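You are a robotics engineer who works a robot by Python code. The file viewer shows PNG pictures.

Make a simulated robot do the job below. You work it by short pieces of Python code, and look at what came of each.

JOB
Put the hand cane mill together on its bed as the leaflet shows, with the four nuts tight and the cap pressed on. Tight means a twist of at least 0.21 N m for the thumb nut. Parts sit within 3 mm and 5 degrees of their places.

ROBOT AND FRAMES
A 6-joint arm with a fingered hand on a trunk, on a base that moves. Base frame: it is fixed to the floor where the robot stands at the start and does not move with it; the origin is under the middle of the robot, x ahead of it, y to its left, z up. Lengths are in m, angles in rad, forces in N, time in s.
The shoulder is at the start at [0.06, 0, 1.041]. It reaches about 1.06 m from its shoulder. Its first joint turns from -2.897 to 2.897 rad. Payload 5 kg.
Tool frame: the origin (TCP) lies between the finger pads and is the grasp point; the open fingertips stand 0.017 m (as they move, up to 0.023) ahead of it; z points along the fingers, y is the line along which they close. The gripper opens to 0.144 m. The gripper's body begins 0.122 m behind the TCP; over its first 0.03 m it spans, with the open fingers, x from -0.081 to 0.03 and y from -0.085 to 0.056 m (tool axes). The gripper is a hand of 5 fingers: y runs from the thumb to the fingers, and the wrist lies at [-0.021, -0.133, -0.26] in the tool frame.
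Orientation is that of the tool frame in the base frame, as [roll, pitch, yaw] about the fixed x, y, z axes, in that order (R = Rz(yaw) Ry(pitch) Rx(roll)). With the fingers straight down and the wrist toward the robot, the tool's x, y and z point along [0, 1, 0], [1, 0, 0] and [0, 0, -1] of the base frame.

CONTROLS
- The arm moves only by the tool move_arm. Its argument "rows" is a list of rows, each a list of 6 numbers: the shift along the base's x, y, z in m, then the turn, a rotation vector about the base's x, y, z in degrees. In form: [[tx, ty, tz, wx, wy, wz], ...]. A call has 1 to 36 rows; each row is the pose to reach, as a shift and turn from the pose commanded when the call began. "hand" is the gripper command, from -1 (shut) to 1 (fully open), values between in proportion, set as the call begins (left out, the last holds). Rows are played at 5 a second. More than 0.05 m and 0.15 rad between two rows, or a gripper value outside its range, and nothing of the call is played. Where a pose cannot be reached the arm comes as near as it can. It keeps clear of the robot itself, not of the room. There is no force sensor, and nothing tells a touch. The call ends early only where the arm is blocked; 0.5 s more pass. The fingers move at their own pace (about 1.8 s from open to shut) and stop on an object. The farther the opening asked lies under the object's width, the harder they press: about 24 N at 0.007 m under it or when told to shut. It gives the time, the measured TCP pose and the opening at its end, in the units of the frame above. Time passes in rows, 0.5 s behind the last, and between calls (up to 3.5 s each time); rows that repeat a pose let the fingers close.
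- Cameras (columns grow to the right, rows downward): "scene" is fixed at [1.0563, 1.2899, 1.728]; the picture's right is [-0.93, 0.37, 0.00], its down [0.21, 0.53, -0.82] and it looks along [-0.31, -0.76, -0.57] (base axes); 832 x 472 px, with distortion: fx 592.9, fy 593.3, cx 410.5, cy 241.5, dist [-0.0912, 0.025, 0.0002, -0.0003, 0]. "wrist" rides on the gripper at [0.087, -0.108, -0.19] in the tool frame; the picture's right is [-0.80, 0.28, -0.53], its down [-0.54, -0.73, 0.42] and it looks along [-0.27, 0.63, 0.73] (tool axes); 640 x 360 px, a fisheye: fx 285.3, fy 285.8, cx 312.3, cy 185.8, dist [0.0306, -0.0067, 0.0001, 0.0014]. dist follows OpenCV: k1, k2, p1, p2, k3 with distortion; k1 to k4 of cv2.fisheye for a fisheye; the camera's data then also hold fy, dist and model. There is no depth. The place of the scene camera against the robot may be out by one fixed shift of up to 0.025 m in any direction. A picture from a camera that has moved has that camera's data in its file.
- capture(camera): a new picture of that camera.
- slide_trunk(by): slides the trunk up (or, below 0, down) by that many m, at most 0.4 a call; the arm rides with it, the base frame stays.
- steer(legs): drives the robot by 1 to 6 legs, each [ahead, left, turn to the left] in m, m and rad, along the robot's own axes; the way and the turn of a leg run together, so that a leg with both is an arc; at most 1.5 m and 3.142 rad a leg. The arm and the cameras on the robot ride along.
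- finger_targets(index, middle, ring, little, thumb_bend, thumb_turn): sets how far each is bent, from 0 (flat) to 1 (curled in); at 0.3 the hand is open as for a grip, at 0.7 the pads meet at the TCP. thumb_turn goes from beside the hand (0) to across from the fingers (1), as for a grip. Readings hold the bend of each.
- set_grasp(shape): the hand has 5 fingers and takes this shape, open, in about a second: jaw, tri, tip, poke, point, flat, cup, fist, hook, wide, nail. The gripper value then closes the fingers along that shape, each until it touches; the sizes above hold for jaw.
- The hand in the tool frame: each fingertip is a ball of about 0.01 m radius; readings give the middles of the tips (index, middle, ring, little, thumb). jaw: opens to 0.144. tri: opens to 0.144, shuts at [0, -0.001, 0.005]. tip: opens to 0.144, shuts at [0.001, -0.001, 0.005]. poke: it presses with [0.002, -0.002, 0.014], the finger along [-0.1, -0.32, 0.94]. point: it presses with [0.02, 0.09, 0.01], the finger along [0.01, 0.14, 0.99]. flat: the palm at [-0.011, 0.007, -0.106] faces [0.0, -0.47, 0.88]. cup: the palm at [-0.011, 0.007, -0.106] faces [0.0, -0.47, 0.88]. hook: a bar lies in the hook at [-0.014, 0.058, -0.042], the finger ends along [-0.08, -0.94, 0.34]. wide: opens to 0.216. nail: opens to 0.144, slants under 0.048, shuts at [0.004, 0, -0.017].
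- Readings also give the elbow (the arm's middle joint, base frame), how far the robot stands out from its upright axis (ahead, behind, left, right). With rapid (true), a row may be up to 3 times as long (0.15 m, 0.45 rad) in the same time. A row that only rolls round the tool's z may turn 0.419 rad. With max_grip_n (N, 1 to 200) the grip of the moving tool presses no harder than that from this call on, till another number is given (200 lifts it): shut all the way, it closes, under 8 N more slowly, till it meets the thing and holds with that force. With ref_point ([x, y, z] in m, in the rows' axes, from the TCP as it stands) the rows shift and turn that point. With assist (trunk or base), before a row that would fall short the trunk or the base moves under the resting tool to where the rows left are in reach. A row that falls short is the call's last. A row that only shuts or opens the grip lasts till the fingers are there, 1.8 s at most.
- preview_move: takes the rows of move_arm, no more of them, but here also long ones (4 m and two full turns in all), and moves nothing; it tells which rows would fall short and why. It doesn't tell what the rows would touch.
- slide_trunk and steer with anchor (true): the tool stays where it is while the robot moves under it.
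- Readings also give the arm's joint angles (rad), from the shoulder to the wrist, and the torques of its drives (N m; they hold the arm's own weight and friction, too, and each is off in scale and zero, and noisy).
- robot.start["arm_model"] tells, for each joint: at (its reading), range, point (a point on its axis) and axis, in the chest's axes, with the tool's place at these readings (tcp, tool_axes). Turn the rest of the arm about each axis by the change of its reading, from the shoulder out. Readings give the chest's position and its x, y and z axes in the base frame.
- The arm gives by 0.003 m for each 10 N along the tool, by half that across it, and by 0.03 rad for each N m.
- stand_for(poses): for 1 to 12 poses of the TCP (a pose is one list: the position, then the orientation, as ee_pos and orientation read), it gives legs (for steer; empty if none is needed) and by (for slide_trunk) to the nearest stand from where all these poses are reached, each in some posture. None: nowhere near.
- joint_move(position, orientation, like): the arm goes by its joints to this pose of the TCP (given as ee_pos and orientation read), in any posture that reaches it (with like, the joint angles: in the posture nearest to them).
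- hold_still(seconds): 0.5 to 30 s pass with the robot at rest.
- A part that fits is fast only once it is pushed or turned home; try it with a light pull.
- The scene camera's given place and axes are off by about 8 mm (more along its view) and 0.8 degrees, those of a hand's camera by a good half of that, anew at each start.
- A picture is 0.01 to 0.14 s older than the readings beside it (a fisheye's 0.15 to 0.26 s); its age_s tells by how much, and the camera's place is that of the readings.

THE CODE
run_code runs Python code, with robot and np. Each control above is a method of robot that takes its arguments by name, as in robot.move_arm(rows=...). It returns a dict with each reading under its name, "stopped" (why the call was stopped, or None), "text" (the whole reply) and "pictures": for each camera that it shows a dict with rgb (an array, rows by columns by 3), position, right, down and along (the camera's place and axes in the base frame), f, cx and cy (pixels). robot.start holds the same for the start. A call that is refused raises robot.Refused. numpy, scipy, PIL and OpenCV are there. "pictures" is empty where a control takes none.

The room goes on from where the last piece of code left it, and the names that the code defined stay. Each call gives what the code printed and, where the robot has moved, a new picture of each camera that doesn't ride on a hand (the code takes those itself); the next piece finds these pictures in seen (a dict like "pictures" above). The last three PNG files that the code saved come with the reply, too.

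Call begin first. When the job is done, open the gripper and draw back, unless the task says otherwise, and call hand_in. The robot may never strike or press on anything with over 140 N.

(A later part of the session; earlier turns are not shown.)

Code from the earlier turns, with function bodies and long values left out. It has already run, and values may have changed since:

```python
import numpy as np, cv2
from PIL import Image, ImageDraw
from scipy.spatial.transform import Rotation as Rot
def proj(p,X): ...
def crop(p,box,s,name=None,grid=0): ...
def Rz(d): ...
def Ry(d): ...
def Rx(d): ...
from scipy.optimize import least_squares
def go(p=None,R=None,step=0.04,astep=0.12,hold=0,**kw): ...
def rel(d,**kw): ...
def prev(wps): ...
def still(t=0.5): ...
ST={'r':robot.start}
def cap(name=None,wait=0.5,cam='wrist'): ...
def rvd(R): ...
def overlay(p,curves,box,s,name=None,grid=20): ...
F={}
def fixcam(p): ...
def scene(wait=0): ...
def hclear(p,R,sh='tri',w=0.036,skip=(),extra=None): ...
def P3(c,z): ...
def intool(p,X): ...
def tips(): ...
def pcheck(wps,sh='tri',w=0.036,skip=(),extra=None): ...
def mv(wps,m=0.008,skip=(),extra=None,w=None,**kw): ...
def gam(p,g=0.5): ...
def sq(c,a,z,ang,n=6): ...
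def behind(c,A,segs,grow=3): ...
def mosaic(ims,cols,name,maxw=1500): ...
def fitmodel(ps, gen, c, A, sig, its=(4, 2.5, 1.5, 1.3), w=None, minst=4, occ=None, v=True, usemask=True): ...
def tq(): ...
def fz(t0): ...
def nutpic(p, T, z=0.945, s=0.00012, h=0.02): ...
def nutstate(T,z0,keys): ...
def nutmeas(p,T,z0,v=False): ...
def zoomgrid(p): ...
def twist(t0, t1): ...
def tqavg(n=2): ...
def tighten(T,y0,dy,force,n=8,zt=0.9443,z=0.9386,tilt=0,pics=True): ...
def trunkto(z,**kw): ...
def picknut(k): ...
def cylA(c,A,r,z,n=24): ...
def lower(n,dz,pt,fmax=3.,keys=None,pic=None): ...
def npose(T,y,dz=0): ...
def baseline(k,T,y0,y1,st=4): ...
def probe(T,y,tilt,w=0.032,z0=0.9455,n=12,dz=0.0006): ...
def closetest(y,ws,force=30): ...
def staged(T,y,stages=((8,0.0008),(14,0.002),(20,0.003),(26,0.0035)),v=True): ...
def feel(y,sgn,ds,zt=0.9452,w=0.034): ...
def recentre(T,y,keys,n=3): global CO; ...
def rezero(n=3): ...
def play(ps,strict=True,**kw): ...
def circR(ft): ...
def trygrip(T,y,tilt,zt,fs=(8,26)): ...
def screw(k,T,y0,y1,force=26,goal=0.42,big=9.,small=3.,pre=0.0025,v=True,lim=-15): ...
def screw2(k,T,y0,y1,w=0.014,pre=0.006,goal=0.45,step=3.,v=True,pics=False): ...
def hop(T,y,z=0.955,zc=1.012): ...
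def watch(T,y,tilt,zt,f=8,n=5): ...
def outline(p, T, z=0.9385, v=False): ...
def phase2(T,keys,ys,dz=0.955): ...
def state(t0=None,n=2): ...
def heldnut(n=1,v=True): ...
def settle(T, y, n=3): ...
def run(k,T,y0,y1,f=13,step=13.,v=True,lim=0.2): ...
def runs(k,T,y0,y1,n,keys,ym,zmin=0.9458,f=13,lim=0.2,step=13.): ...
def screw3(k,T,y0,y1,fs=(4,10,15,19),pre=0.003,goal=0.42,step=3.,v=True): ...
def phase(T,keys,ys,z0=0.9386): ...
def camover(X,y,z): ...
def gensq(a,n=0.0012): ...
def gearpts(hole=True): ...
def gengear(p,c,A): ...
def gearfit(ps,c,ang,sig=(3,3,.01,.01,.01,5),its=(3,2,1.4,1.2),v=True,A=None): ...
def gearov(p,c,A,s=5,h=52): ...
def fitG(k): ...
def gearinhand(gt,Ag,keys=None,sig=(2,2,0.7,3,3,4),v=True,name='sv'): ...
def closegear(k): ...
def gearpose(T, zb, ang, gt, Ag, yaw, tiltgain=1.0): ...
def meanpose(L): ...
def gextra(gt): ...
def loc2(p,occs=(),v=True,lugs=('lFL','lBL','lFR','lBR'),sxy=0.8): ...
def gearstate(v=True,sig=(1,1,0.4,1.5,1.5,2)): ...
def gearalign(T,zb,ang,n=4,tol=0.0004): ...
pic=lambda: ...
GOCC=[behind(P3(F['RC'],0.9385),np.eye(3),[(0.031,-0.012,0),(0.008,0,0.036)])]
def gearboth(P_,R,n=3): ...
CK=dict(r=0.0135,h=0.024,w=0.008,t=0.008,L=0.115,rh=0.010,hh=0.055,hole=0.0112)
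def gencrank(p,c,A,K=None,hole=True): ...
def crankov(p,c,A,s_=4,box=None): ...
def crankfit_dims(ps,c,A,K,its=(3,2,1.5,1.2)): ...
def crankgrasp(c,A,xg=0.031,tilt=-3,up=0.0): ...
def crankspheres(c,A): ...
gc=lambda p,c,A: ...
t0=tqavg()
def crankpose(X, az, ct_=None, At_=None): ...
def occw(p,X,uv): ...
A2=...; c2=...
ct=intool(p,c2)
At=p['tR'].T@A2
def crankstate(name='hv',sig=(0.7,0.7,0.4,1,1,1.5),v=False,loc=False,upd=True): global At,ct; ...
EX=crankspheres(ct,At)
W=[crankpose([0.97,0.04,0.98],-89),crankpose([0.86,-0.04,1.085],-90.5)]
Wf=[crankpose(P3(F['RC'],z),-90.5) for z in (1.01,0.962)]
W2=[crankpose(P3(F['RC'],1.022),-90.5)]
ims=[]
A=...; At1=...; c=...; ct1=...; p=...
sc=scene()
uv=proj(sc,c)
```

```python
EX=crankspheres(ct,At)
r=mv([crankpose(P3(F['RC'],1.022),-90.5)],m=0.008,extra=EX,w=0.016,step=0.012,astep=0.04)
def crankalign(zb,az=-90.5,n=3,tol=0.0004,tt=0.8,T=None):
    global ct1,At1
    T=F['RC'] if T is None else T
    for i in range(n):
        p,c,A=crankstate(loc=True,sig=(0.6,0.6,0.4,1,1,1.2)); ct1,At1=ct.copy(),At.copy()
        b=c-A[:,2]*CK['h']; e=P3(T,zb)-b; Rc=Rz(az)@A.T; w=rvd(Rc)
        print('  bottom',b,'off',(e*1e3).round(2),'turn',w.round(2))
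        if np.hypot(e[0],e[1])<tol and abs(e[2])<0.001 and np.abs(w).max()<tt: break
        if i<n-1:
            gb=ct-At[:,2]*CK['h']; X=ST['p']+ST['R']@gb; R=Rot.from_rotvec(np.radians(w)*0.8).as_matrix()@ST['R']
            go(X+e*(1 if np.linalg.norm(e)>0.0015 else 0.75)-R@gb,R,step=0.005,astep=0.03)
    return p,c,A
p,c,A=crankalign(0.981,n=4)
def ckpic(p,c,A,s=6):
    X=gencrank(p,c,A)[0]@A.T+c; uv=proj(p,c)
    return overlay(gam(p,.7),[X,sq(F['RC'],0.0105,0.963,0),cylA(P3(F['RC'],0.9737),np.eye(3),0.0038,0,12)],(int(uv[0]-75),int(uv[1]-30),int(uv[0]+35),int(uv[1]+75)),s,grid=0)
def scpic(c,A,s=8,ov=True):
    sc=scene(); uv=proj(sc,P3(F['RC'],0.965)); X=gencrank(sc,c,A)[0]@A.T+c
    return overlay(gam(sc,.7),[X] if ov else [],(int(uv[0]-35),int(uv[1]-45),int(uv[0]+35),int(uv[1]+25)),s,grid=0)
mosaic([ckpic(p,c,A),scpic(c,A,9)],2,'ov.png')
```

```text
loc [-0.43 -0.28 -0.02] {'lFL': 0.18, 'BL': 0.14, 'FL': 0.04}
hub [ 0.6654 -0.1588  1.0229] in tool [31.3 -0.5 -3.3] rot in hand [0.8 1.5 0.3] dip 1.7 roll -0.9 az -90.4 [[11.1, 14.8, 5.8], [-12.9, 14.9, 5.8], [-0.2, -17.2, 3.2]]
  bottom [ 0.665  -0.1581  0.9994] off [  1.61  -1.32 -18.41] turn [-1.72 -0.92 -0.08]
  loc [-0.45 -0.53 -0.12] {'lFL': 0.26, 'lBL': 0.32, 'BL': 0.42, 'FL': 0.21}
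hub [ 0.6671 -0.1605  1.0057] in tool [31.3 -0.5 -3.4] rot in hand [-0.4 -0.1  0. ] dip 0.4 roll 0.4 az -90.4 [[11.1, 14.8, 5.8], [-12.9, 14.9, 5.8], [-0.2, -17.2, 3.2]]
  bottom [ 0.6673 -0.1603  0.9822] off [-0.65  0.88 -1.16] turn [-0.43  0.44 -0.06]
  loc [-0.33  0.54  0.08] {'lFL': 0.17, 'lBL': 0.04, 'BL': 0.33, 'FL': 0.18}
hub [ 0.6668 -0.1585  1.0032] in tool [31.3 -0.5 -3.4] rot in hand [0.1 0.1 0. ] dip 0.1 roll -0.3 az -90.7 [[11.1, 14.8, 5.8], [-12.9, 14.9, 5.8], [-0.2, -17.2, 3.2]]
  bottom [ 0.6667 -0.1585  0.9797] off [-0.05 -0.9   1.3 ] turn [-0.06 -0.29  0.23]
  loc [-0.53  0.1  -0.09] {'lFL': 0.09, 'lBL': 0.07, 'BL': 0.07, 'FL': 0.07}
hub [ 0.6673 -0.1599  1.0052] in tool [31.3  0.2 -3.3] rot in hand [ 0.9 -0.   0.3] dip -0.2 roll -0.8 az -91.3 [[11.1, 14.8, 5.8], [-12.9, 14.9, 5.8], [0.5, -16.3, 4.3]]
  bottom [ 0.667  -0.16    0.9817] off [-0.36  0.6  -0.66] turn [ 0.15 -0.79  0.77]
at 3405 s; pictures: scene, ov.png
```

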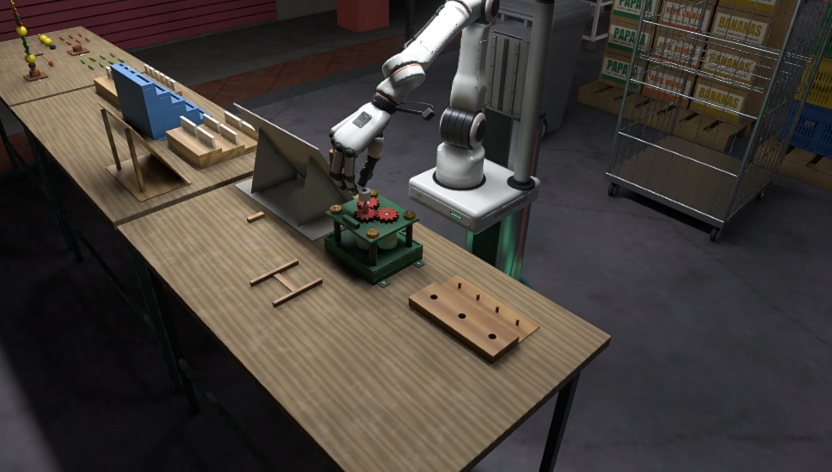

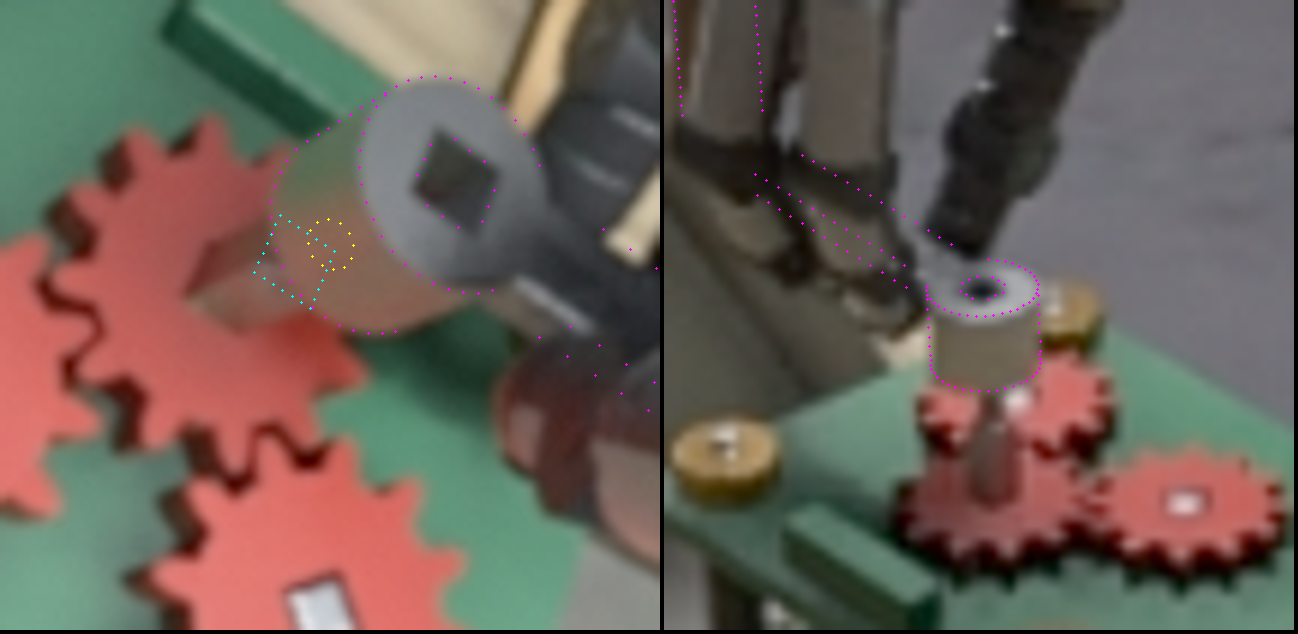

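```python
gb=ct-At[:,2]*CK['h']
rel([0,0.0002,-0.004],step=0.002)
f,_=lower(7,0.0015,gb,fmax=2.5)
p,c,A=crankalign(0.9662,n=3)
mosaic([ckpic(p,c,A),scpic(c,A,9)],2,'ov.png')
```

```text
pt [ 0.6672 -0.1591  0.9768] f -0.2 [[13.2, 15.4, 5.0], [-12.9, 14.9, 5.8], [0.5, -16.3, 4.3]]
  pt [ 0.666  -0.1597  0.9743] f -0.2 [[13.2, 15.4, 5.0], [-12.9, 14.9, 5.8], [0.5, -16.3, 4.3]]
  pt [ 0.668  -0.1589  0.9728] f -0.3 [[13.2, 15.4, 5.0], [-12.9, 14.9, 5.8], [0.5, -16.3, 4.3]]
  pt [ 0.6676 -0.1593  0.9712] f 0.4 [[13.2, 15.4, 5.0], [-12.9, 14.9, 5.8], [0.5, -16.3, 4.3]]
  pt [ 0.6672 -0.1586  0.9698] f -0.3 [[13.2, 15.4, 5.0], [-12.9, 14.9, 5.8], [0.5, -16.3, 4.3]]
  pt [ 0.668  -0.1603  0.9687] f -0.2 [[13.2, 15.4, 5.0], [-12.9, 14.9, 5.8], [0.5, -16.3, 4.3]]
  pt [ 0.6659 -0.1595  0.9674] f -0.1 [[13.2, 15.4, 5.0], [-12.9, 14.9, 5.8], [0.5, -16.3, 4.3]]
  loc [ 0.27 -0.57  0.01] {'lFL': 0.16, 'lBL': 0.27, 'BL': 0.27, 'FL': 0.11}
hub [ 0.6672 -0.1599  0.9908] in tool [31.3 -0.1 -3.4] rot in hand [-0.4 -0.2 -0.4] dip -0.3 roll -0.4 az -90.8 [[13.2, 15.4, 5.0], [-12.9, 14.9, 5.8], [0.5, -16.3, 4.3]]
  bottom [ 0.667  -0.16    0.9673] off [-0.41  0.59 -1.14] turn [ 0.32 -0.45  0.3 ]
  loc [ 0.5  -0.16 -0.02] {'lFL': 0.14, 'lBL': 0.46, 'BL': 0.48, 'FL': 0.26}
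hub [ 0.6669 -0.1592  0.991 ] in tool [31.1 -0.1 -4.1] rot in hand [ 0.2  2.  -0.3] dip 1.9 roll -0.3 az -90.0 [[11.1, 14.9, 4.6], [-12.4, 14.9, 6.4], [0.5, -16.3, 4.3]]
  bottom [ 0.6667 -0.1584  0.9675] off [-0.13 -0.96 -1.3 ] turn [-1.95 -0.3  -0.53]
  loc [-0.12 -0.41 -0.03] {'lFL': 0.17, 'lBL': 0.14, 'BL': 0.21, 'FL': 0.15}
hub [ 0.6667 -0.1601  0.9884] in tool [30.9 -0.1 -4. ] rot in hand [ 0.1  0.2 -0. ] dip 0.5 roll -0.0 az -90.4 [[11.1, 14.9, 4.6], [-12.4, 14.9, 6.4], [0.5, -16.3, 4.3]]
  bottom [ 0.6667 -0.1599  0.9649] off [-0.08  0.5   1.33] turn [-0.53 -0.02 -0.12]
at 3414 s; pictures: scene, ov.png
```

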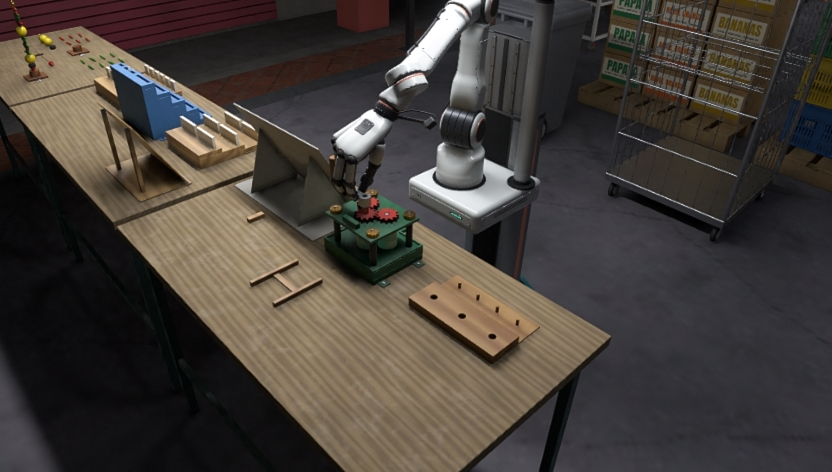

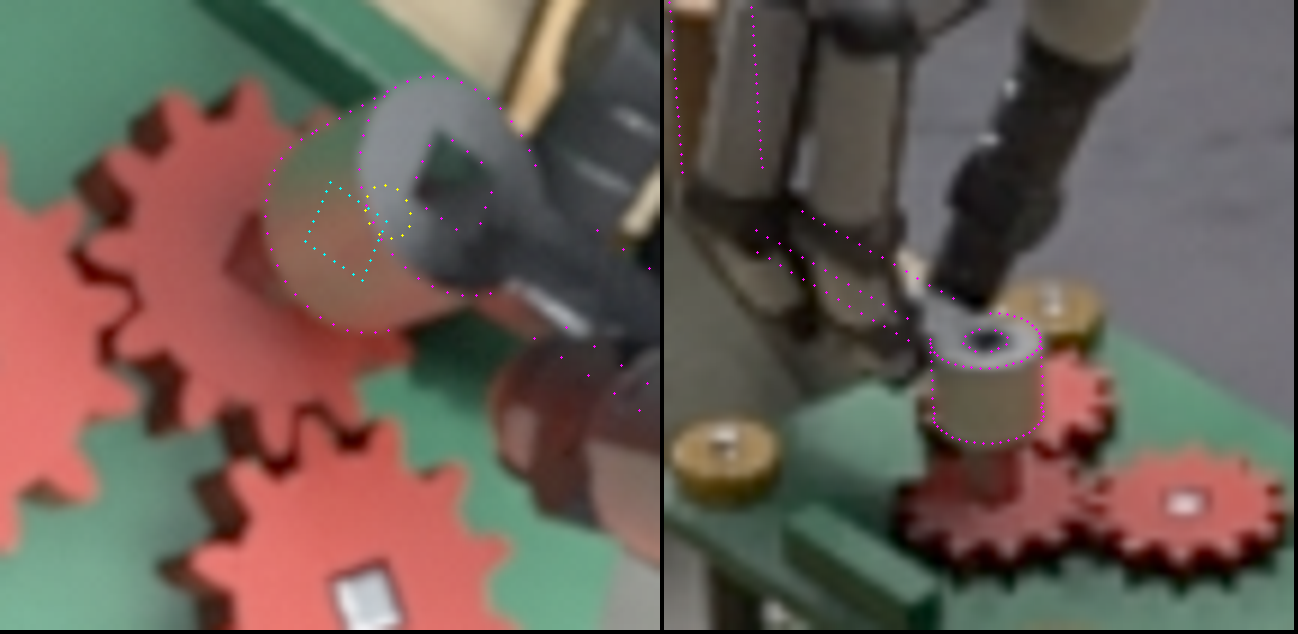

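```python
def crankdown(n,dz,fmax=3.,fix=True):
    global ct1,At1
    t0=tqavg(1)
    for i in range(n):
        rel([0,0,-dz]); f=fz(t0)
        p,c,A=crankstate(loc=True,sig=(0.6,0.6,0.8,1.2,2,1.2)); ct1,At1=ct.copy(),At.copy()
        b=c-A[:,2]*CK['h']; w=rvd(Rz(-90.5)@A.T)
        print('   f %.1f bottom'%f,b,'off',((F['RC'][:2]-b[:2])*1e3).round(1),'turn',w.round(1))
        if f>fmax or np.abs(w[:2]).max()>2.2: break
    return p,c,A
rel([0,0.0002,-0.0005])
p,c,A=crankdown(5,0.0015)
mosaic([ckpic(p,c,A),scpic(c,A,9)],2,'ov.png')
```

```text
loc [0.49 0.31 0.14] {'lFL': 0.2, 'lBL': 0.3, 'BL': 0.23, 'FL': 0.15}
hub [ 0.6673 -0.1595  0.9861] in tool [30.9  0.  -4.2] rot in hand [-0.1 -0.1  0.4] dip 0.5 roll 0.1 az -90.7 [[11.1, 14.9, 4.6], [-13.4, 15.2, 5.1], [0.5, -16.3, 4.3]]
   f -0.1 bottom [ 0.6673 -0.1593  0.9627] off [-0.7 -0.1] turn [-0.5  0.1  0.2]
  loc [-0.08 -0.43 -0.2 ] {'lFL': 0.01, 'lBL': 0.2, 'BL': 0.41, 'FL': 0.28}
hub [ 0.6661 -0.1585  0.9908] in tool [31.2 -0.4 -9.9] rot in hand [-1.9  3.6 -0.6] dip 4.0 roll 1.9 az -89.7 [[11.3, 14.2, 5.0], [-13.4, 14.3, 5.4], [-0.2, -13.8, 3.1]]
   f 0.1 bottom [ 0.6668 -0.1569  0.9674] off [-0.2 -2.5] turn [-4.   1.9 -0.8]
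at 3417 s; pictures: scene, ov.png
```

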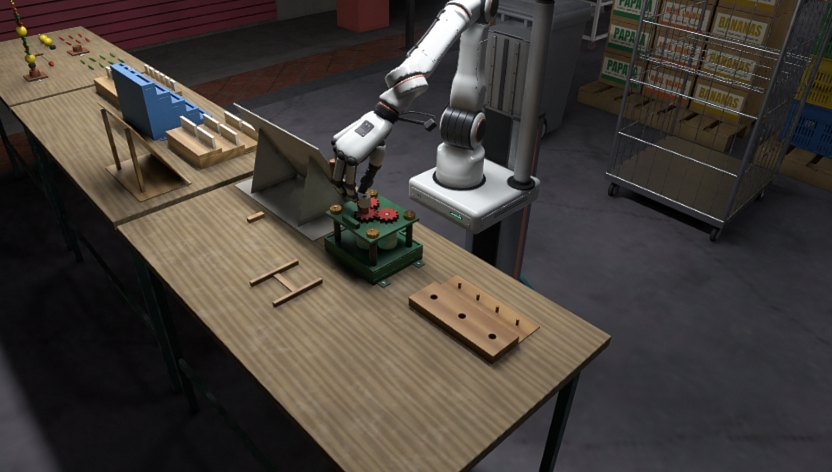

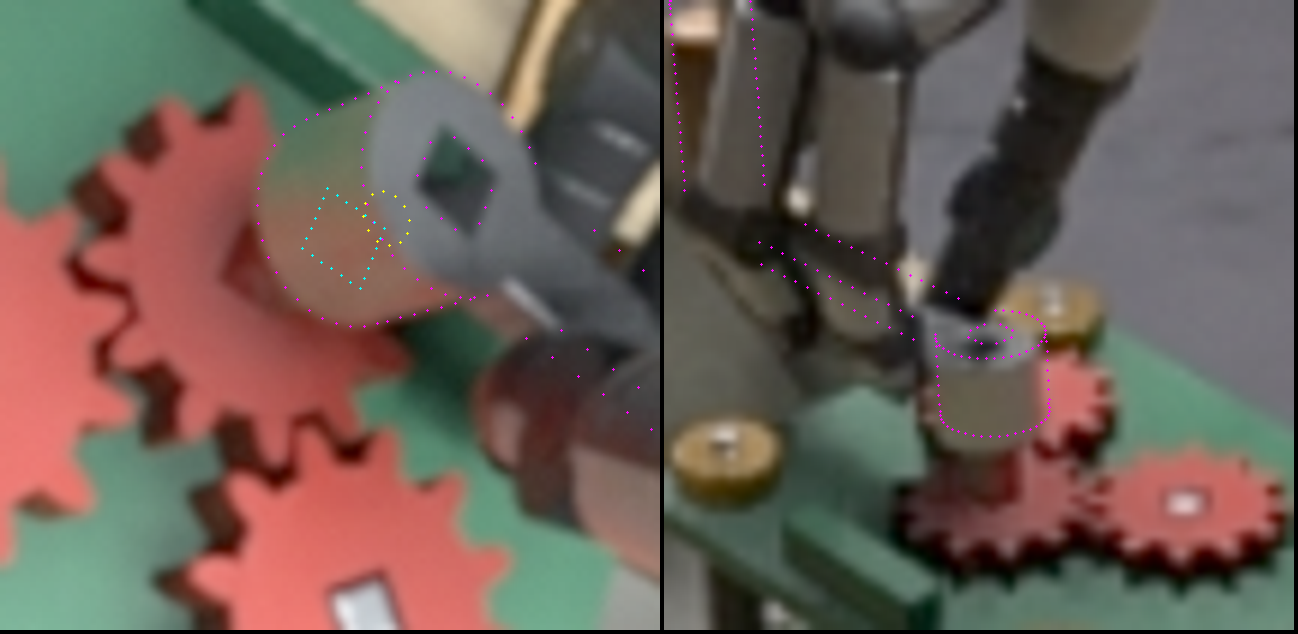

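```python
p=fixcam(cap('hv')); print(tips())
p=loc2(p,[behind(c,A,[(0.018,-0.026,0)])]+GOCC); sc=scene()
crop(gam(p,.7),(215,180,455,330),5,'w.png',grid=10)
uv=proj(sc,P3(F['RC'],0.965))
crop(gam(sc,.7),(int(uv[0]-50),int(uv[1]-50),int(uv[0]+30),int(uv[1]+25)),11,'s.png',grid=0)
best=[]
for rx in (-15,-8,0,8,15):
  for ry in (0,6):
    A0=Rz(-90.5)@Rx(rx)@Ry(ry); c0=P3(F['RC'],0.9625)+A0[:,2]*CK['h']; CUR={'c':c0,'A':A0}
    c1,A1,*rest=fitmodel([p,sc],gencrank,c0,A0,(1.5,1.5,1.5,5,5,3),occ=occw,usemask=False,its=(4,3,2,1.4,1.2),v=True)
    best.append((c1,A1))
```

```text
[[11.3, 14.2, 5.0], [-13.4, 14.3, 5.4], [-0.2, -13.8, 3.1]]
  loc [-0.08 -0.43 -0.17] {'lFL': 0.04, 'lBL': 0.23, 'BL': 0.42, 'FL': 0.27}
  fit [ 0.6685 -0.1604  0.9873] rot [  4.28   4.97 -86.02] res 0.27 n 174
  fit [ 0.6686 -0.1605  0.987 ] rot [  4.95   5.74 -83.24] res 0.24 n 164
  fit [ 0.6686 -0.1605  0.987 ] rot [  4.69   5.64 -83.31] res 0.24 n 164
  fit [ 0.6686 -0.1603  0.9873] rot [  4.36   5.28 -88.75] res 0.26 n 174
  fit [ 0.6686 -0.1594  0.9875] rot [  1.43   2.48 -93.77] res 0.27 n 170
  fit [ 0.6685 -0.1604  0.9873] rot [  4.03   5.01 -92.95] res 0.27 n 191
  fit [ 0.6685 -0.1601  0.9876] rot [  2.31   2.13 -93.39] res 0.34 n 176
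  fit [ 0.6686 -0.1604  0.9873] rot [  4.04   5.01 -92.95] res 0.27 n 191
  fit [ 0.6657 -0.1587  0.9861] rot [  9.52  -9.27 -93.46] res 0.36 n 140
  fit [ 0.6626 -0.1639  0.9824] rot [ 14.29  -4.48 -91.52] res 0.47 n 134
at 3417 s; pictures: scene, w.png, s.png
```

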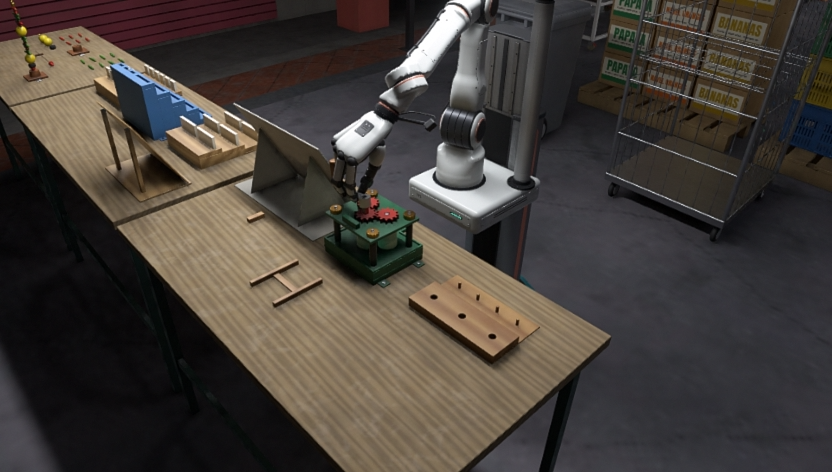

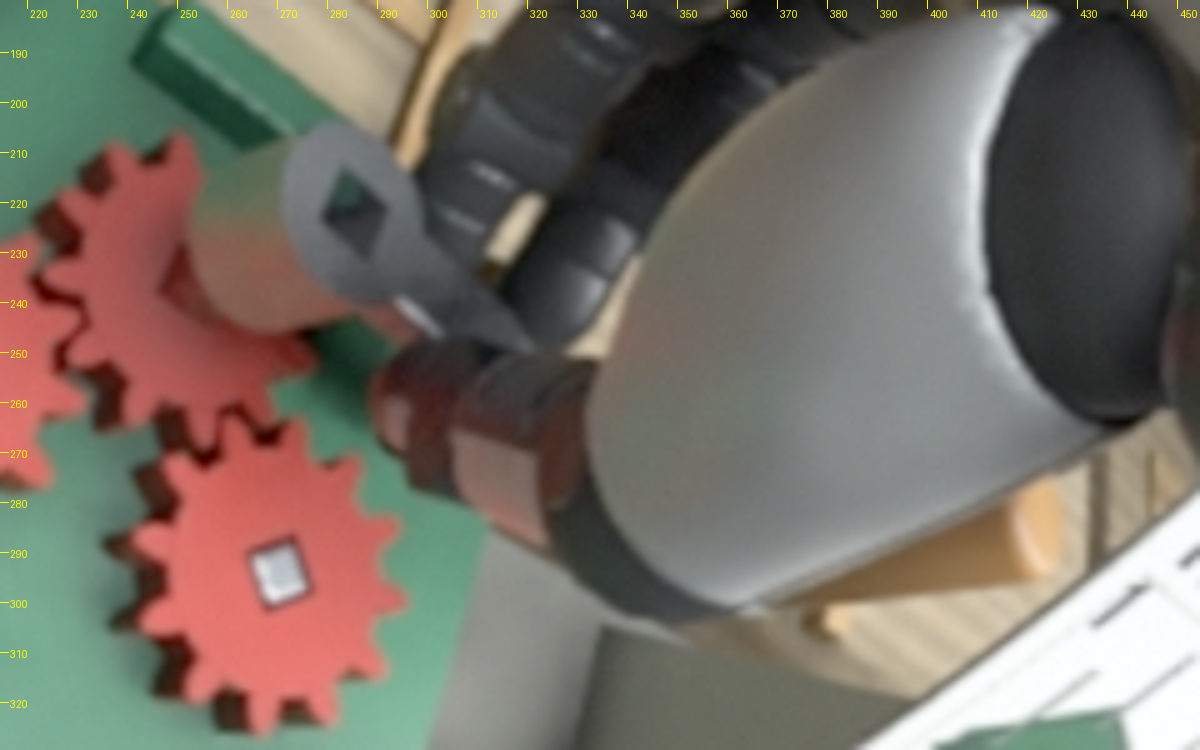

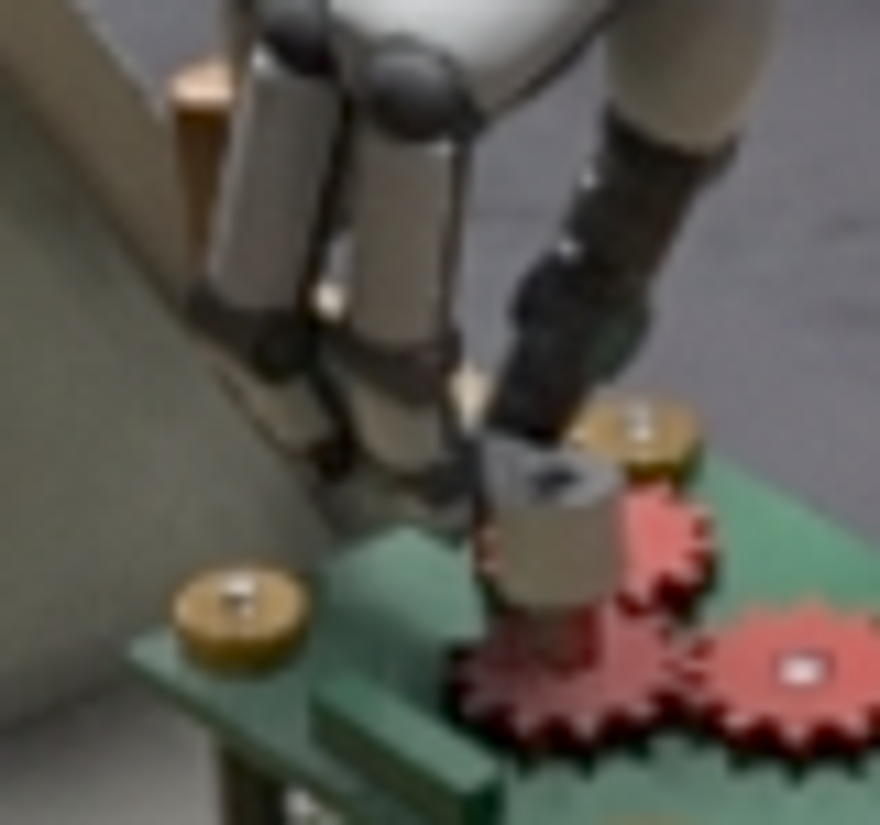

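```python
ox,oy=int(uv[0]-50),int(uv[1]-50)
obs=[(p,[0,0,0],(285.4,221.8),0.5),(p,[CK['L'],0,CK['hh']],(421.3,285),1.0),(sc,[CK['L'],0,CK['hh']],(ox+208/11-0.5,oy+84/11-0.5),0.6),(sc,[0,0,0],(ox+553/11-0.5,oy+478/11-0.5),0.5)]
def mk(x): return np.array([0.6685,-0.1603,0.987])+x[:3]*1e-3, Rz(-90.5+x[5])@Ry(x[4])@Rx(x[3])
def res(x):
    c_,A_=mk(x); return np.concatenate([(proj(q,c_+A_@np.array(L))-np.array(u))/s for q,L,u,s in obs]+[x/np.array([5,5,5,20,20,20])])
s=least_squares(res,np.zeros(6)); print(s.x.round(1),s.fun.round(1))
c0,A0=mk(s.x); CUR={'c':c0,'A':A0}
c,A,*rest=fitmodel([p,sc],gencrank,c0,A0,(1.5,1.5,1.5,3,3,3),occ=occw,usemask=False,its=(2.5,2,1.4,1.2),v=True)
print('dip %.1f roll %.1f az %.1f'%(-np.degrees(np.arcsin(A[2,0])),np.degrees(np.arcsin(A[2,1])),np.degrees(np.arctan2(A[1,0],A[0,0]))),'bottom',c-A[:,2]*CK['h'])
ft=np.array(ST['r']['fingertips']); print(((ft@p['tR'].T+p['tp']-c)@A*1e3).round(1))
X=gencrank(sc,c,A)[0]@A.T+c
mosaic([crankov(p,c,A,5),overlay(gam(sc,.7),[X],(ox,oy,ox+80,oy+75),8,grid=0)],1,'ov.png')
```

```text
[ 0.2 -0.1  0.6  1.   6.9 -1.9] [ 0.4  0.3 -0.8 -1.1  1.8  0.1 -0.5 -0.2  0.  -0.   0.1  0.1  0.3 -0.1]
  fit [ 0.6685 -0.1604  0.9874] rot [  4.05   5.   -92.95] res 0.27 n 191
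dip 5.7 roll -0.8 az -93.1 bottom [ 0.6684 -0.158   0.964 ]
[[ 20.1  13.7  -5.3]
 [ 44.1  14.6   0.4]
 [ 42.2 -11.8  99.2]
 [ 57.1 -13.7 110.7]
 [ 32.2 -14.   -2.4]]
at 3417 s; pictures: ov.png
```

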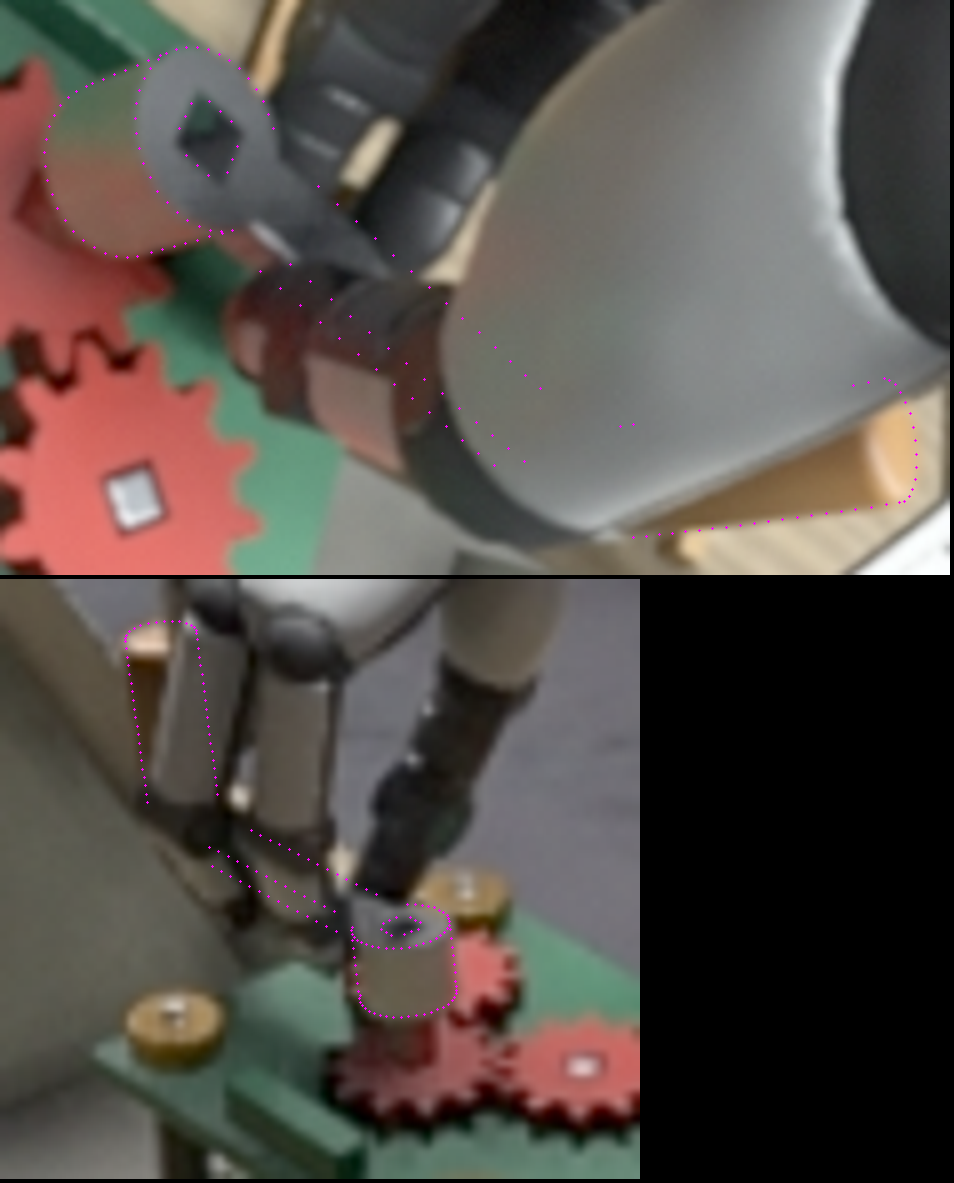

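```python
ct=intool(p,c); At=p['tR'].T@A; ct1,At1=ct.copy(),At.copy()
def crankstate(name='hv',sig=(1,1,1,2,3,2),v=False,loc=True,upd=True):
    global ct,At,ct1,At1,CUR
    p=fixcam(cap(name)); c0=p['tp']+p['tR']@ct1; A0=p['tR']@At1
    p=loc2(p,[behind(c0,A0,[(0.017,-0.025,0)])]+GOCC,v=False); c0=p['tp']+p['tR']@ct1; A0=p['tR']@At1
    sc=scene(); CUR={'c':c0,'A':A0}
    c,A,*rest=fitmodel([p,sc],gencrank,c0,A0,sig,occ=occw,usemask=False,its=(3.5,2.5,1.6,1.2),v=v)
    dr=rvd(p['tR'].T@A@At1.T)
    if upd: ct=intool(p,c); At=p['tR'].T@A
    ft=np.array(ST['r']['fingertips'])[[0,1,4]]
    print('hub',c,'in tool',(intool(p,c)*1e3).round(1),'rot in hand',dr.round(1),'dip %.1f roll %.1f az %.1f'%(-np.degrees(np.arcsin(A[2,0])),np.degrees(np.arcsin(A[2,1])),np.degrees(np.arctan2(A[1,0],A[0,0]))),((ft@p['tR'].T+p['tp']-c)@A*1e3).round(1)[:,1:].tolist())
    return p,c,A
b=c-A[:,2]*CK['h']; e=P3(F['RC'],0.9655)-b; w=rvd(Rz(-90.5)@A.T); print(e,w)
gb=ct-At[:,2]*CK['h']; X=ST['p']+ST['R']@gb; R=Rot.from_rotvec(np.radians(w)).as_matrix()@ST['R']
go(X+e-R@gb,R,step=0.0015,astep=0.025)
p,c,A=crankstate(v=True); ct1,At1=ct.copy(),At.copy()
b=c-A[:,2]*CK['h']; print('bottom',b,((P3(F['RC'],0.963)-b)*1e3).round(1))
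mosaic([crankov(p,c,A,4),scpic(c,A,7)],2,'ov.png')
```

```text
[-0.0018 -0.0014  0.0015] [-5.7206 -0.5775  2.5298]
  fit [ 0.6663 -0.16    0.989 ] rot [ -0.17   0.27 -90.09] res 0.22 n 182
hub [ 0.6663 -0.16    0.989 ] in tool [29.9  1.7 -6.1] rot in hand [-0.1 -0.  -0.3] dip 0.1 roll -0.3 az -90.1 [[13.8, -5.4], [14.6, 0.3], [-13.9, -2.5]]
bottom [ 0.6662 -0.16    0.9655] [ 0.4  0.6 -2.5]
at 3419 s; pictures: scene, ov.png
```

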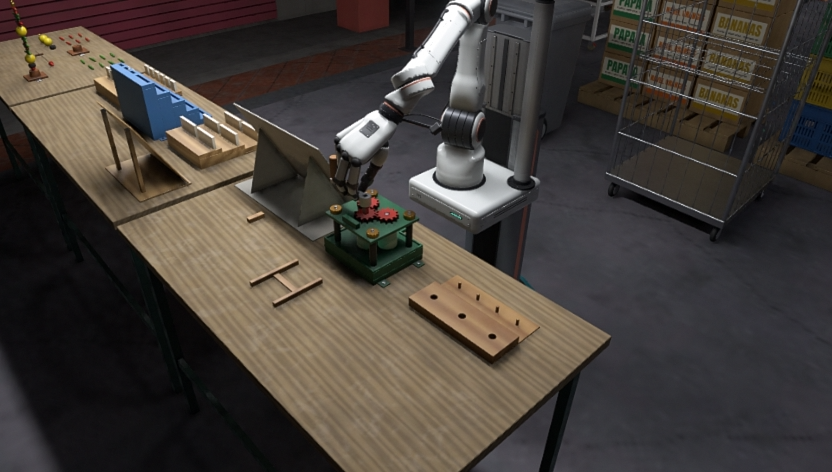

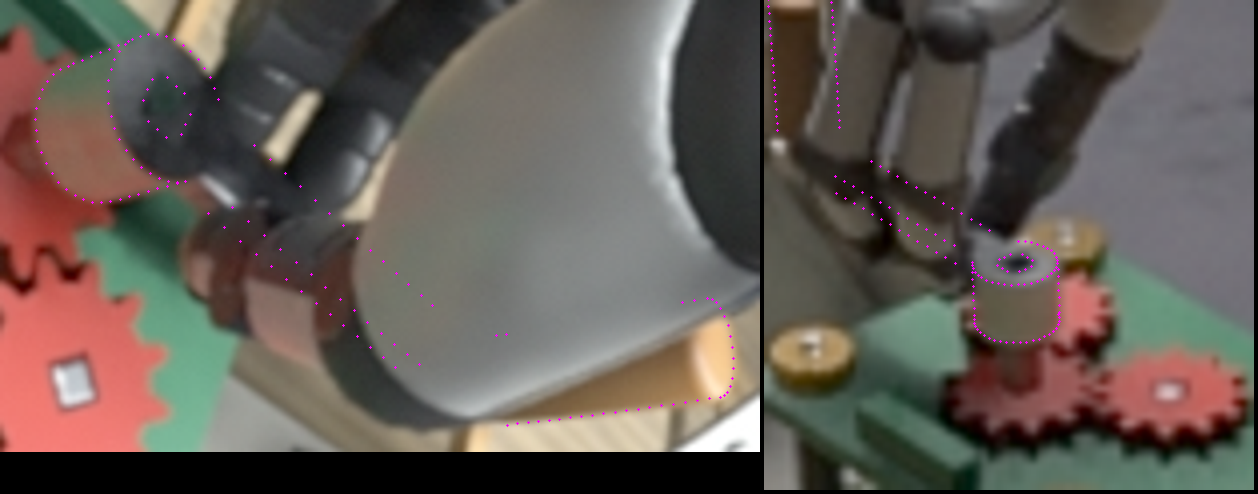

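```python
def crankstep(dz,gain=0.6,wg=0.7):
    global p,c,A,ct1,At1
    b=c-A[:,2]*CK['h']; e=P3(F['RC'],b[2])-b; w=rvd(Rz(-90.5)@A.T); w=np.where(np.abs(w)>0.6,w,0)
    gb=ct-At[:,2]*CK['h']; X=ST['p']+ST['R']@gb; R=Rot.from_rotvec(np.radians(w*wg)).as_matrix()@ST['R']
    go(X+e*gain+[0,0,-dz]-R@gb,R,step=0.001,astep=0.02)
    A0=At.copy(); p,c,A=crankstate(); ct1,At1=ct.copy(),At.copy()
    b=c-A[:,2]*CK['h']; dr=np.linalg.norm(rvd(At@A0.T)); print('   bottom z %.4f off'%b[2],((F['RC'][:2]-b[:2])*1e3).round(1),'f %.1f'%fz(t0),'slip %.1f'%dr)
    return b,dr
t0=tq()
for i in range(6):
    b,dr=crankstep(0.001)
    if dr>1.5 or fz(t0)>2: break
mosaic([crankov(p,c,A,4),scpic(c,A,7)],2,'ov.png')
```

```text
hub [ 0.6659 -0.1587  0.988 ] in tool [29.7  1.3 -6.4] rot in hand [ 0.   0.2 -0.6] dip 0.2 roll -0.5 az -89.5 [[14.0, -5.6], [14.5, 0.2], [-13.9, -2.7]]
   bottom z 0.9645 off [ 0.9 -0.8] f -0.1 slip 0.7
hub [ 0.667  -0.1597  0.9869] in tool [29.7  1.5 -6.2] rot in hand [ 0.  -0.1  0.1] dip -0.0 roll -0.3 az -90.5 [[13.9, -5.4], [14.4, 0.4], [-14.0, -2.5]]
   bottom z 0.9634 off [-0.3  0.3] f -0.3 slip 0.1
hub [ 0.6666 -0.1599  0.9863] in tool [29.7  1.5 -6.1] rot in hand [ 0.2 -0.   0. ] dip -0.0 roll -0.4 az -90.6 [[13.8, -5.3], [14.4, 0.5], [-15.3, -1.7]]
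   bottom z 0.9628 off [0.2 0.5] f 0.2 slip 0.2
hub [ 0.6664 -0.159   0.9848] in tool [29.7  0.  -7.2] rot in hand [-0.   0.8 -1.5] dip 0.7 roll -0.8 az -89.1 [[13.5, -6.0], [14.8, 0.1], [-14.6, -2.4]]
   bottom z 0.9613 off [ 0.5 -0.7] f 0.3 slip 1.7
at 3424 s; pictures: scene, ov.png
```

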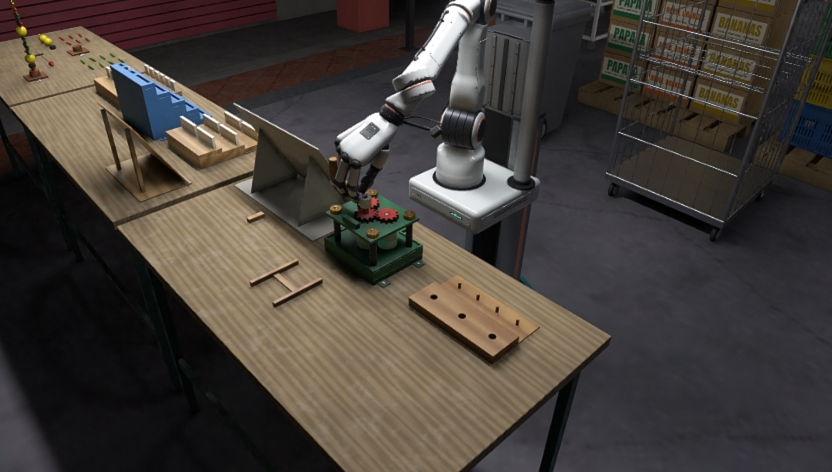

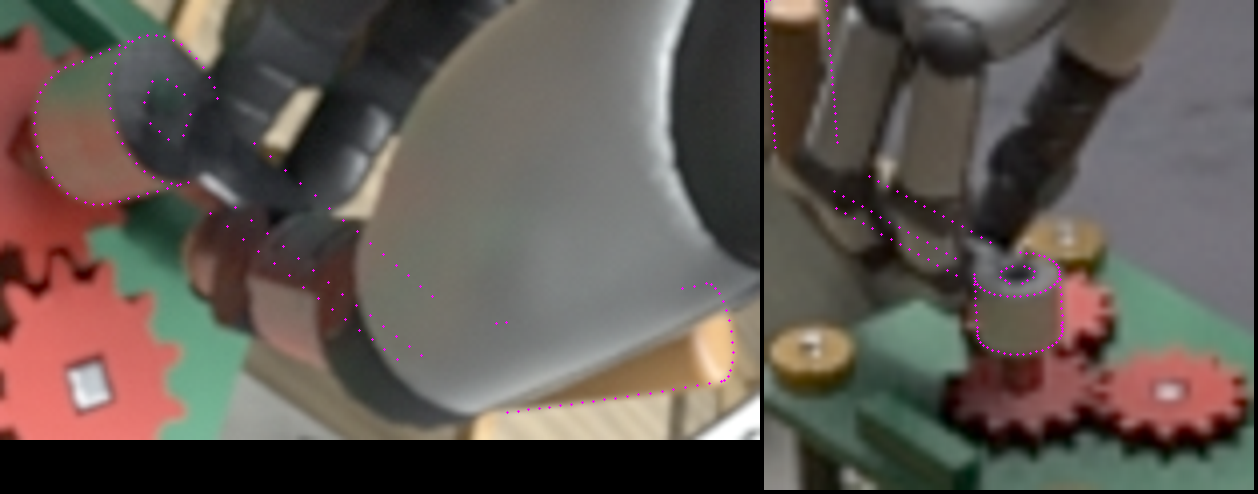

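```python
for i in range(6):
    b,dr=crankstep(0.001,gain=0.5,wg=0.6)
    if dr>1.8 or fz(t0)>2.5: break
mosaic([crankov(p,c,A,4),scpic(c,A,7)],2,'ov.png')
```

```text
hub [ 0.6662 -0.159   0.9849] in tool [29.7  0.4 -6.9] rot in hand [-0.3  0.1  0.5] dip 0.6 roll -0.1 az -90.0 [[13.3, -5.9], [14.7, 0.3], [-14.7, -3.3]]
   bottom z 0.9614 off [ 0.5 -0.6] f 0.8 slip 0.6
hub [ 0.666  -0.1591  0.9837] in tool [29.7  0.5 -6.7] rot in hand [-0.2 -0.2  0.1] dip 0.3 roll 0.1 az -90.1 [[13.2, -5.8], [14.7, 0.3], [-14.8, -3.2]]
   bottom z 0.9602 off [ 0.5 -0.4] f 0.3 slip 0.3
hub [ 0.6663 -0.1596  0.9824] in tool [29.7  0.2 -7.1] rot in hand [ 0.1  0.5 -0.4] dip 0.8 roll -0.1 az -89.6 [[13.4, -6.0], [14.7, 0.4], [-14.6, -3.3]]
   bottom z 0.9589 off [ 0.3 -0.1] f -0.2 slip 0.6
hub [ 0.6662 -0.1601  0.9825] in tool [29.5  0.2 -7.4] rot in hand [ 0.2  0.6 -0. ] dip 0.9 roll -0.2 az -90.2 [[13.8, -6.0], [14.6, 0.6], [-14.3, -2.1]]
   bottom z 0.9590 off [0.4 0.3] f -0.4 slip 0.7
hub [ 0.6668 -0.1597  0.9813] in tool [29.3  0.4 -7.6] rot in hand [0.2 0.3 0.2] dip 0.6 roll -0.4 az -90.4 [[13.8, -6.2], [14.7, 0.6], [-14.3, -2.3]]
   bottom z 0.9578 off [-0.  0.] f -0.3 slip 0.4
hub [ 0.6671 -0.1594  0.9802] in tool [29.1  0.3 -7.7] rot in hand [ 0.1  0.2 -0.3] dip 0.7 roll -0.3 az -90.2 [[13.8, -6.1], [14.6, 0.7], [-14.3, -2.3]]
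   bottom z 0.9567 off [-0.3 -0.3] f -0.6 slip 0.4
at 3430 s; pictures: scene, ov.png
```

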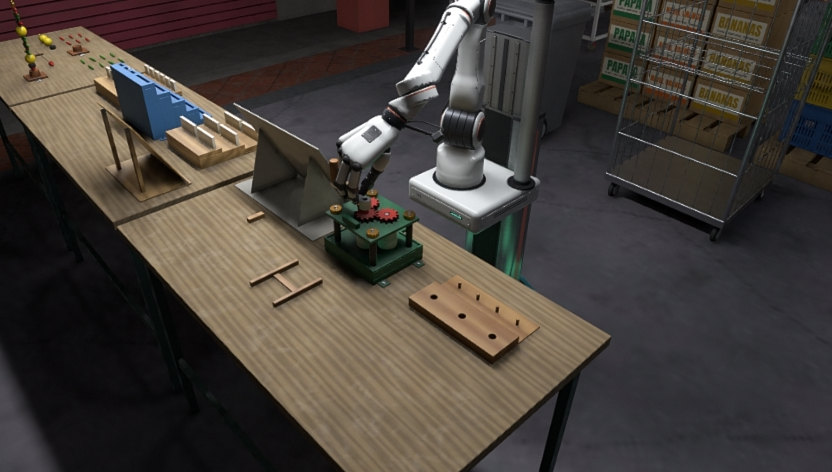

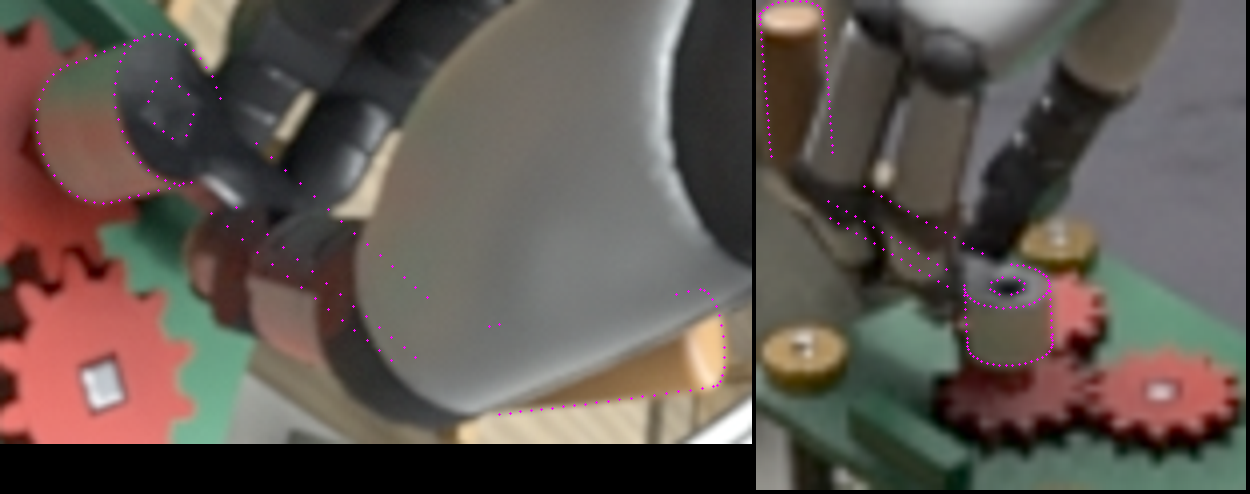

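```python
Pf,Rf=crankpose(P3(F['RC'],0.962),-90.5); print(hclear(Pf,Rf,'tri',0.016,(),None), np.round(ST['r']['joint angles'],2), prev([(Pf,Rf)])[:60] if prev([(Pf,Rf)]) else '')
for i in range(8):
    b,dr=crankstep(0.0015,gain=0.4,wg=0.5)
    if dr>1.8 or fz(t0)>3: break
mosaic([crankov(p,c,A,4),scpic(c,A,7)],2,'ov.png')
```

```text
(0.0047, 'gearR') [-0.39 -0.22  0.    2.18 -0.98  0.81  0.56] every row is in reach
fingertips at the last pose, as now be
hub [ 0.667  -0.1597  0.9791] in tool [29.1  0.6 -7.6] rot in hand [0.2 0.1 0.2] dip 0.1 roll -0.5 az -90.5 [[13.7, -6.0], [14.6, 0.8], [-14.4, -2.3]]
   bottom z 0.9556 off [-0.2  0.3] f -0.2 slip 0.3
hub [ 0.6668 -0.1596  0.978 ] in tool [29.1  0.4 -8.1] rot in hand [-0.   0.4 -0. ] dip 0.5 roll -0.5 az -90.3 [[13.9, -6.4], [14.8, 0.7], [-14.2, -2.5]]
   bottom z 0.9545 off [ 0. -0.] f -0.2 slip 0.4
hub [ 0.6672 -0.1592  0.9762] in tool [29.   0.4 -8.3] rot in hand [0.3 0.3 0. ] dip 0.8 roll -0.8 az -90.4 [[14.5, -6.8], [14.2, 0.2], [-13.2, -2.6]]
   bottom z 0.9527 off [-0.3 -0.5] f -0.3 slip 0.4
hub [ 0.6667 -0.1588  0.9743] in tool [29.3  0.8 -7.9] rot in hand [ 0.3 -0.4  0.1] dip 0.3 roll -0.7 az -90.7 [[14.2, -6.5], [14.0, 0.3], [-13.4, -2.5]]
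   bottom z 0.9508 off [ 0.2 -0.7] f 0.1 slip 0.5
hub [ 0.6667 -0.1591  0.9731] in tool [29.2  1.1 -7.5] rot in hand [-0.1 -0.   0.2] dip 0.3 roll -0.6 az -90.9 [[13.9, -6.2], [13.8, 0.7], [-13.7, -2.1]]
   bottom z 0.9496 off [ 0.1 -0.4] f -0.2 slip 0.2
hub [ 0.6669 -0.1595  0.9717] in tool [29.2  1.1 -7.5] rot in hand [ 0.   0.1 -0. ] dip 0.3 roll -0.6 az -90.9 [[13.9, -6.2], [13.7, 0.7], [-13.7, -2.1]]
   bottom z 0.9483 off [-0.  -0.1] f -0.2 slip 0.1
hub [ 0.6668 -0.1596  0.9703] in tool [29.3  1.  -7.8] rot in hand [-0.   0.2 -0. ] dip 0.2 roll -0.2 az -90.8 [[14.1, -6.3], [13.9, 0.6], [-13.6, -2.2]]
   bottom z 0.9468 off [-0.1  0.1] f -0.1 slip 0.2
hub [ 0.6667 -0.1595  0.9695] in tool [29.3  1.1 -7.9] rot in hand [0.  0.1 0.1] dip 0.4 roll -0.2 az -90.8 [[14.0, -6.5], [13.9, 0.6], [-14.3, -3.1]]
   bottom z 0.9460 off [-0. -0.] f -0.1 slip 0.1
at 3439 s; pictures: scene, ov.png
```

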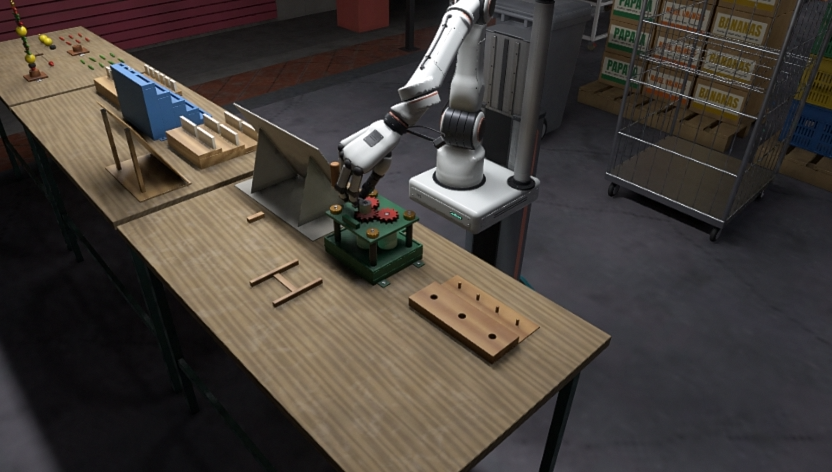

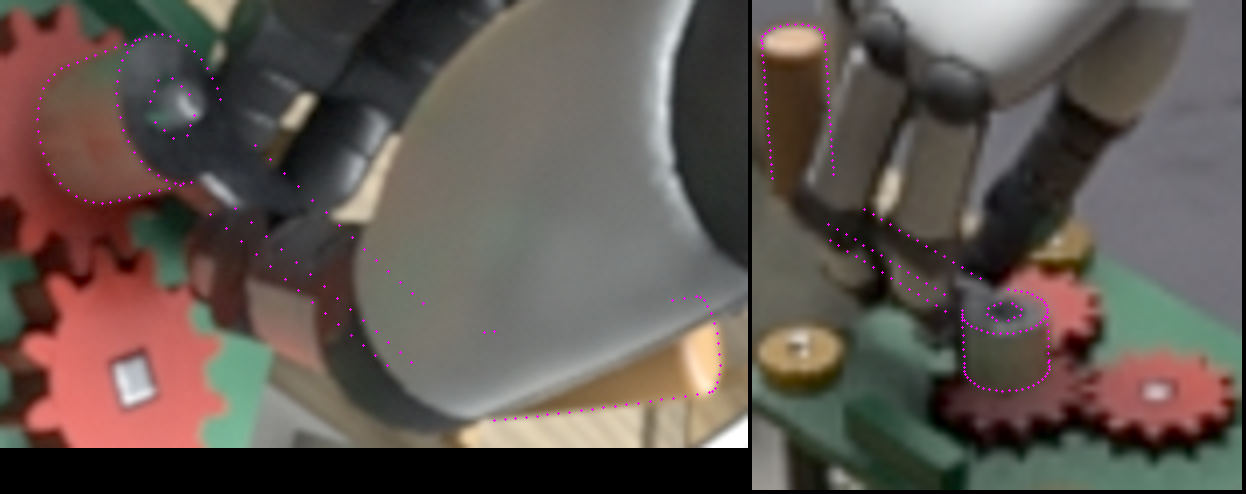

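```python
for i in range(8):
    b,dr=crankstep(0.0013,gain=0.3,wg=0.4)
    if dr>1.8 or fz(t0)>2.5 or b[2]<0.938: break
mosaic([crankov(p,c,A,4),scpic(c,A,7)],2,'ov.png')
```

```text
hub [ 0.6664 -0.1598  0.9674] in tool [29.2  1.3 -8. ] rot in hand [0.2 0.5 0.2] dip 0.9 roll -0.4 az -91.1 [[13.8, -6.4], [13.8, 0.8], [-14.4, -3.0]]
   bottom z 0.9439 off [0.3 0. ] f 0.2 slip 0.6
hub [ 0.6667 -0.1593  0.9665] in tool [29.2  1.1 -8.2] rot in hand [ 0.2  0.1 -0.2] dip 0.7 roll -0.3 az -91.1 [[14.1, -6.4], [13.9, 0.8], [-14.2, -3.2]]
   bottom z 0.9430 off [-0.  -0.4] f -0.1 slip 0.3
hub [ 0.6666 -0.1596  0.9656] in tool [28.6  1.9 -7.9] rot in hand [0.2 1.2 0.8] dip 2.0 roll -0.2 az -91.8 [[13.5, -5.9], [13.7, 2.5], [-14.8, -3.1]]
   bottom z 0.9421 off [ 0.1 -0.6] f 1.7 slip 1.5
hub [ 0.6674 -0.1597  0.9656] in tool [28.7  1.7 -8.8] rot in hand [ 0.8  1.1 -0.1] dip 2.0 roll -1.0 az -91.3 [[13.9, -6.2], [14.1, 2.6], [-14.4, -3.5]]
   bottom z 0.9421 off [-0.4 -0.6] f 1.3 slip 1.4
hub [ 0.6671 -0.1592  0.965 ] in tool [28.5  1.8 -9.7] rot in hand [0.7 1.  0.1] dip 2.2 roll -1.3 az -91.1 [[14.1, -6.6], [14.3, 2.7], [-14.2, -4.0]]
   bottom z 0.9415 off [ 0.  -1.1] f 2.8 slip 1.3
at 3444 s; pictures: scene, ov.png
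```

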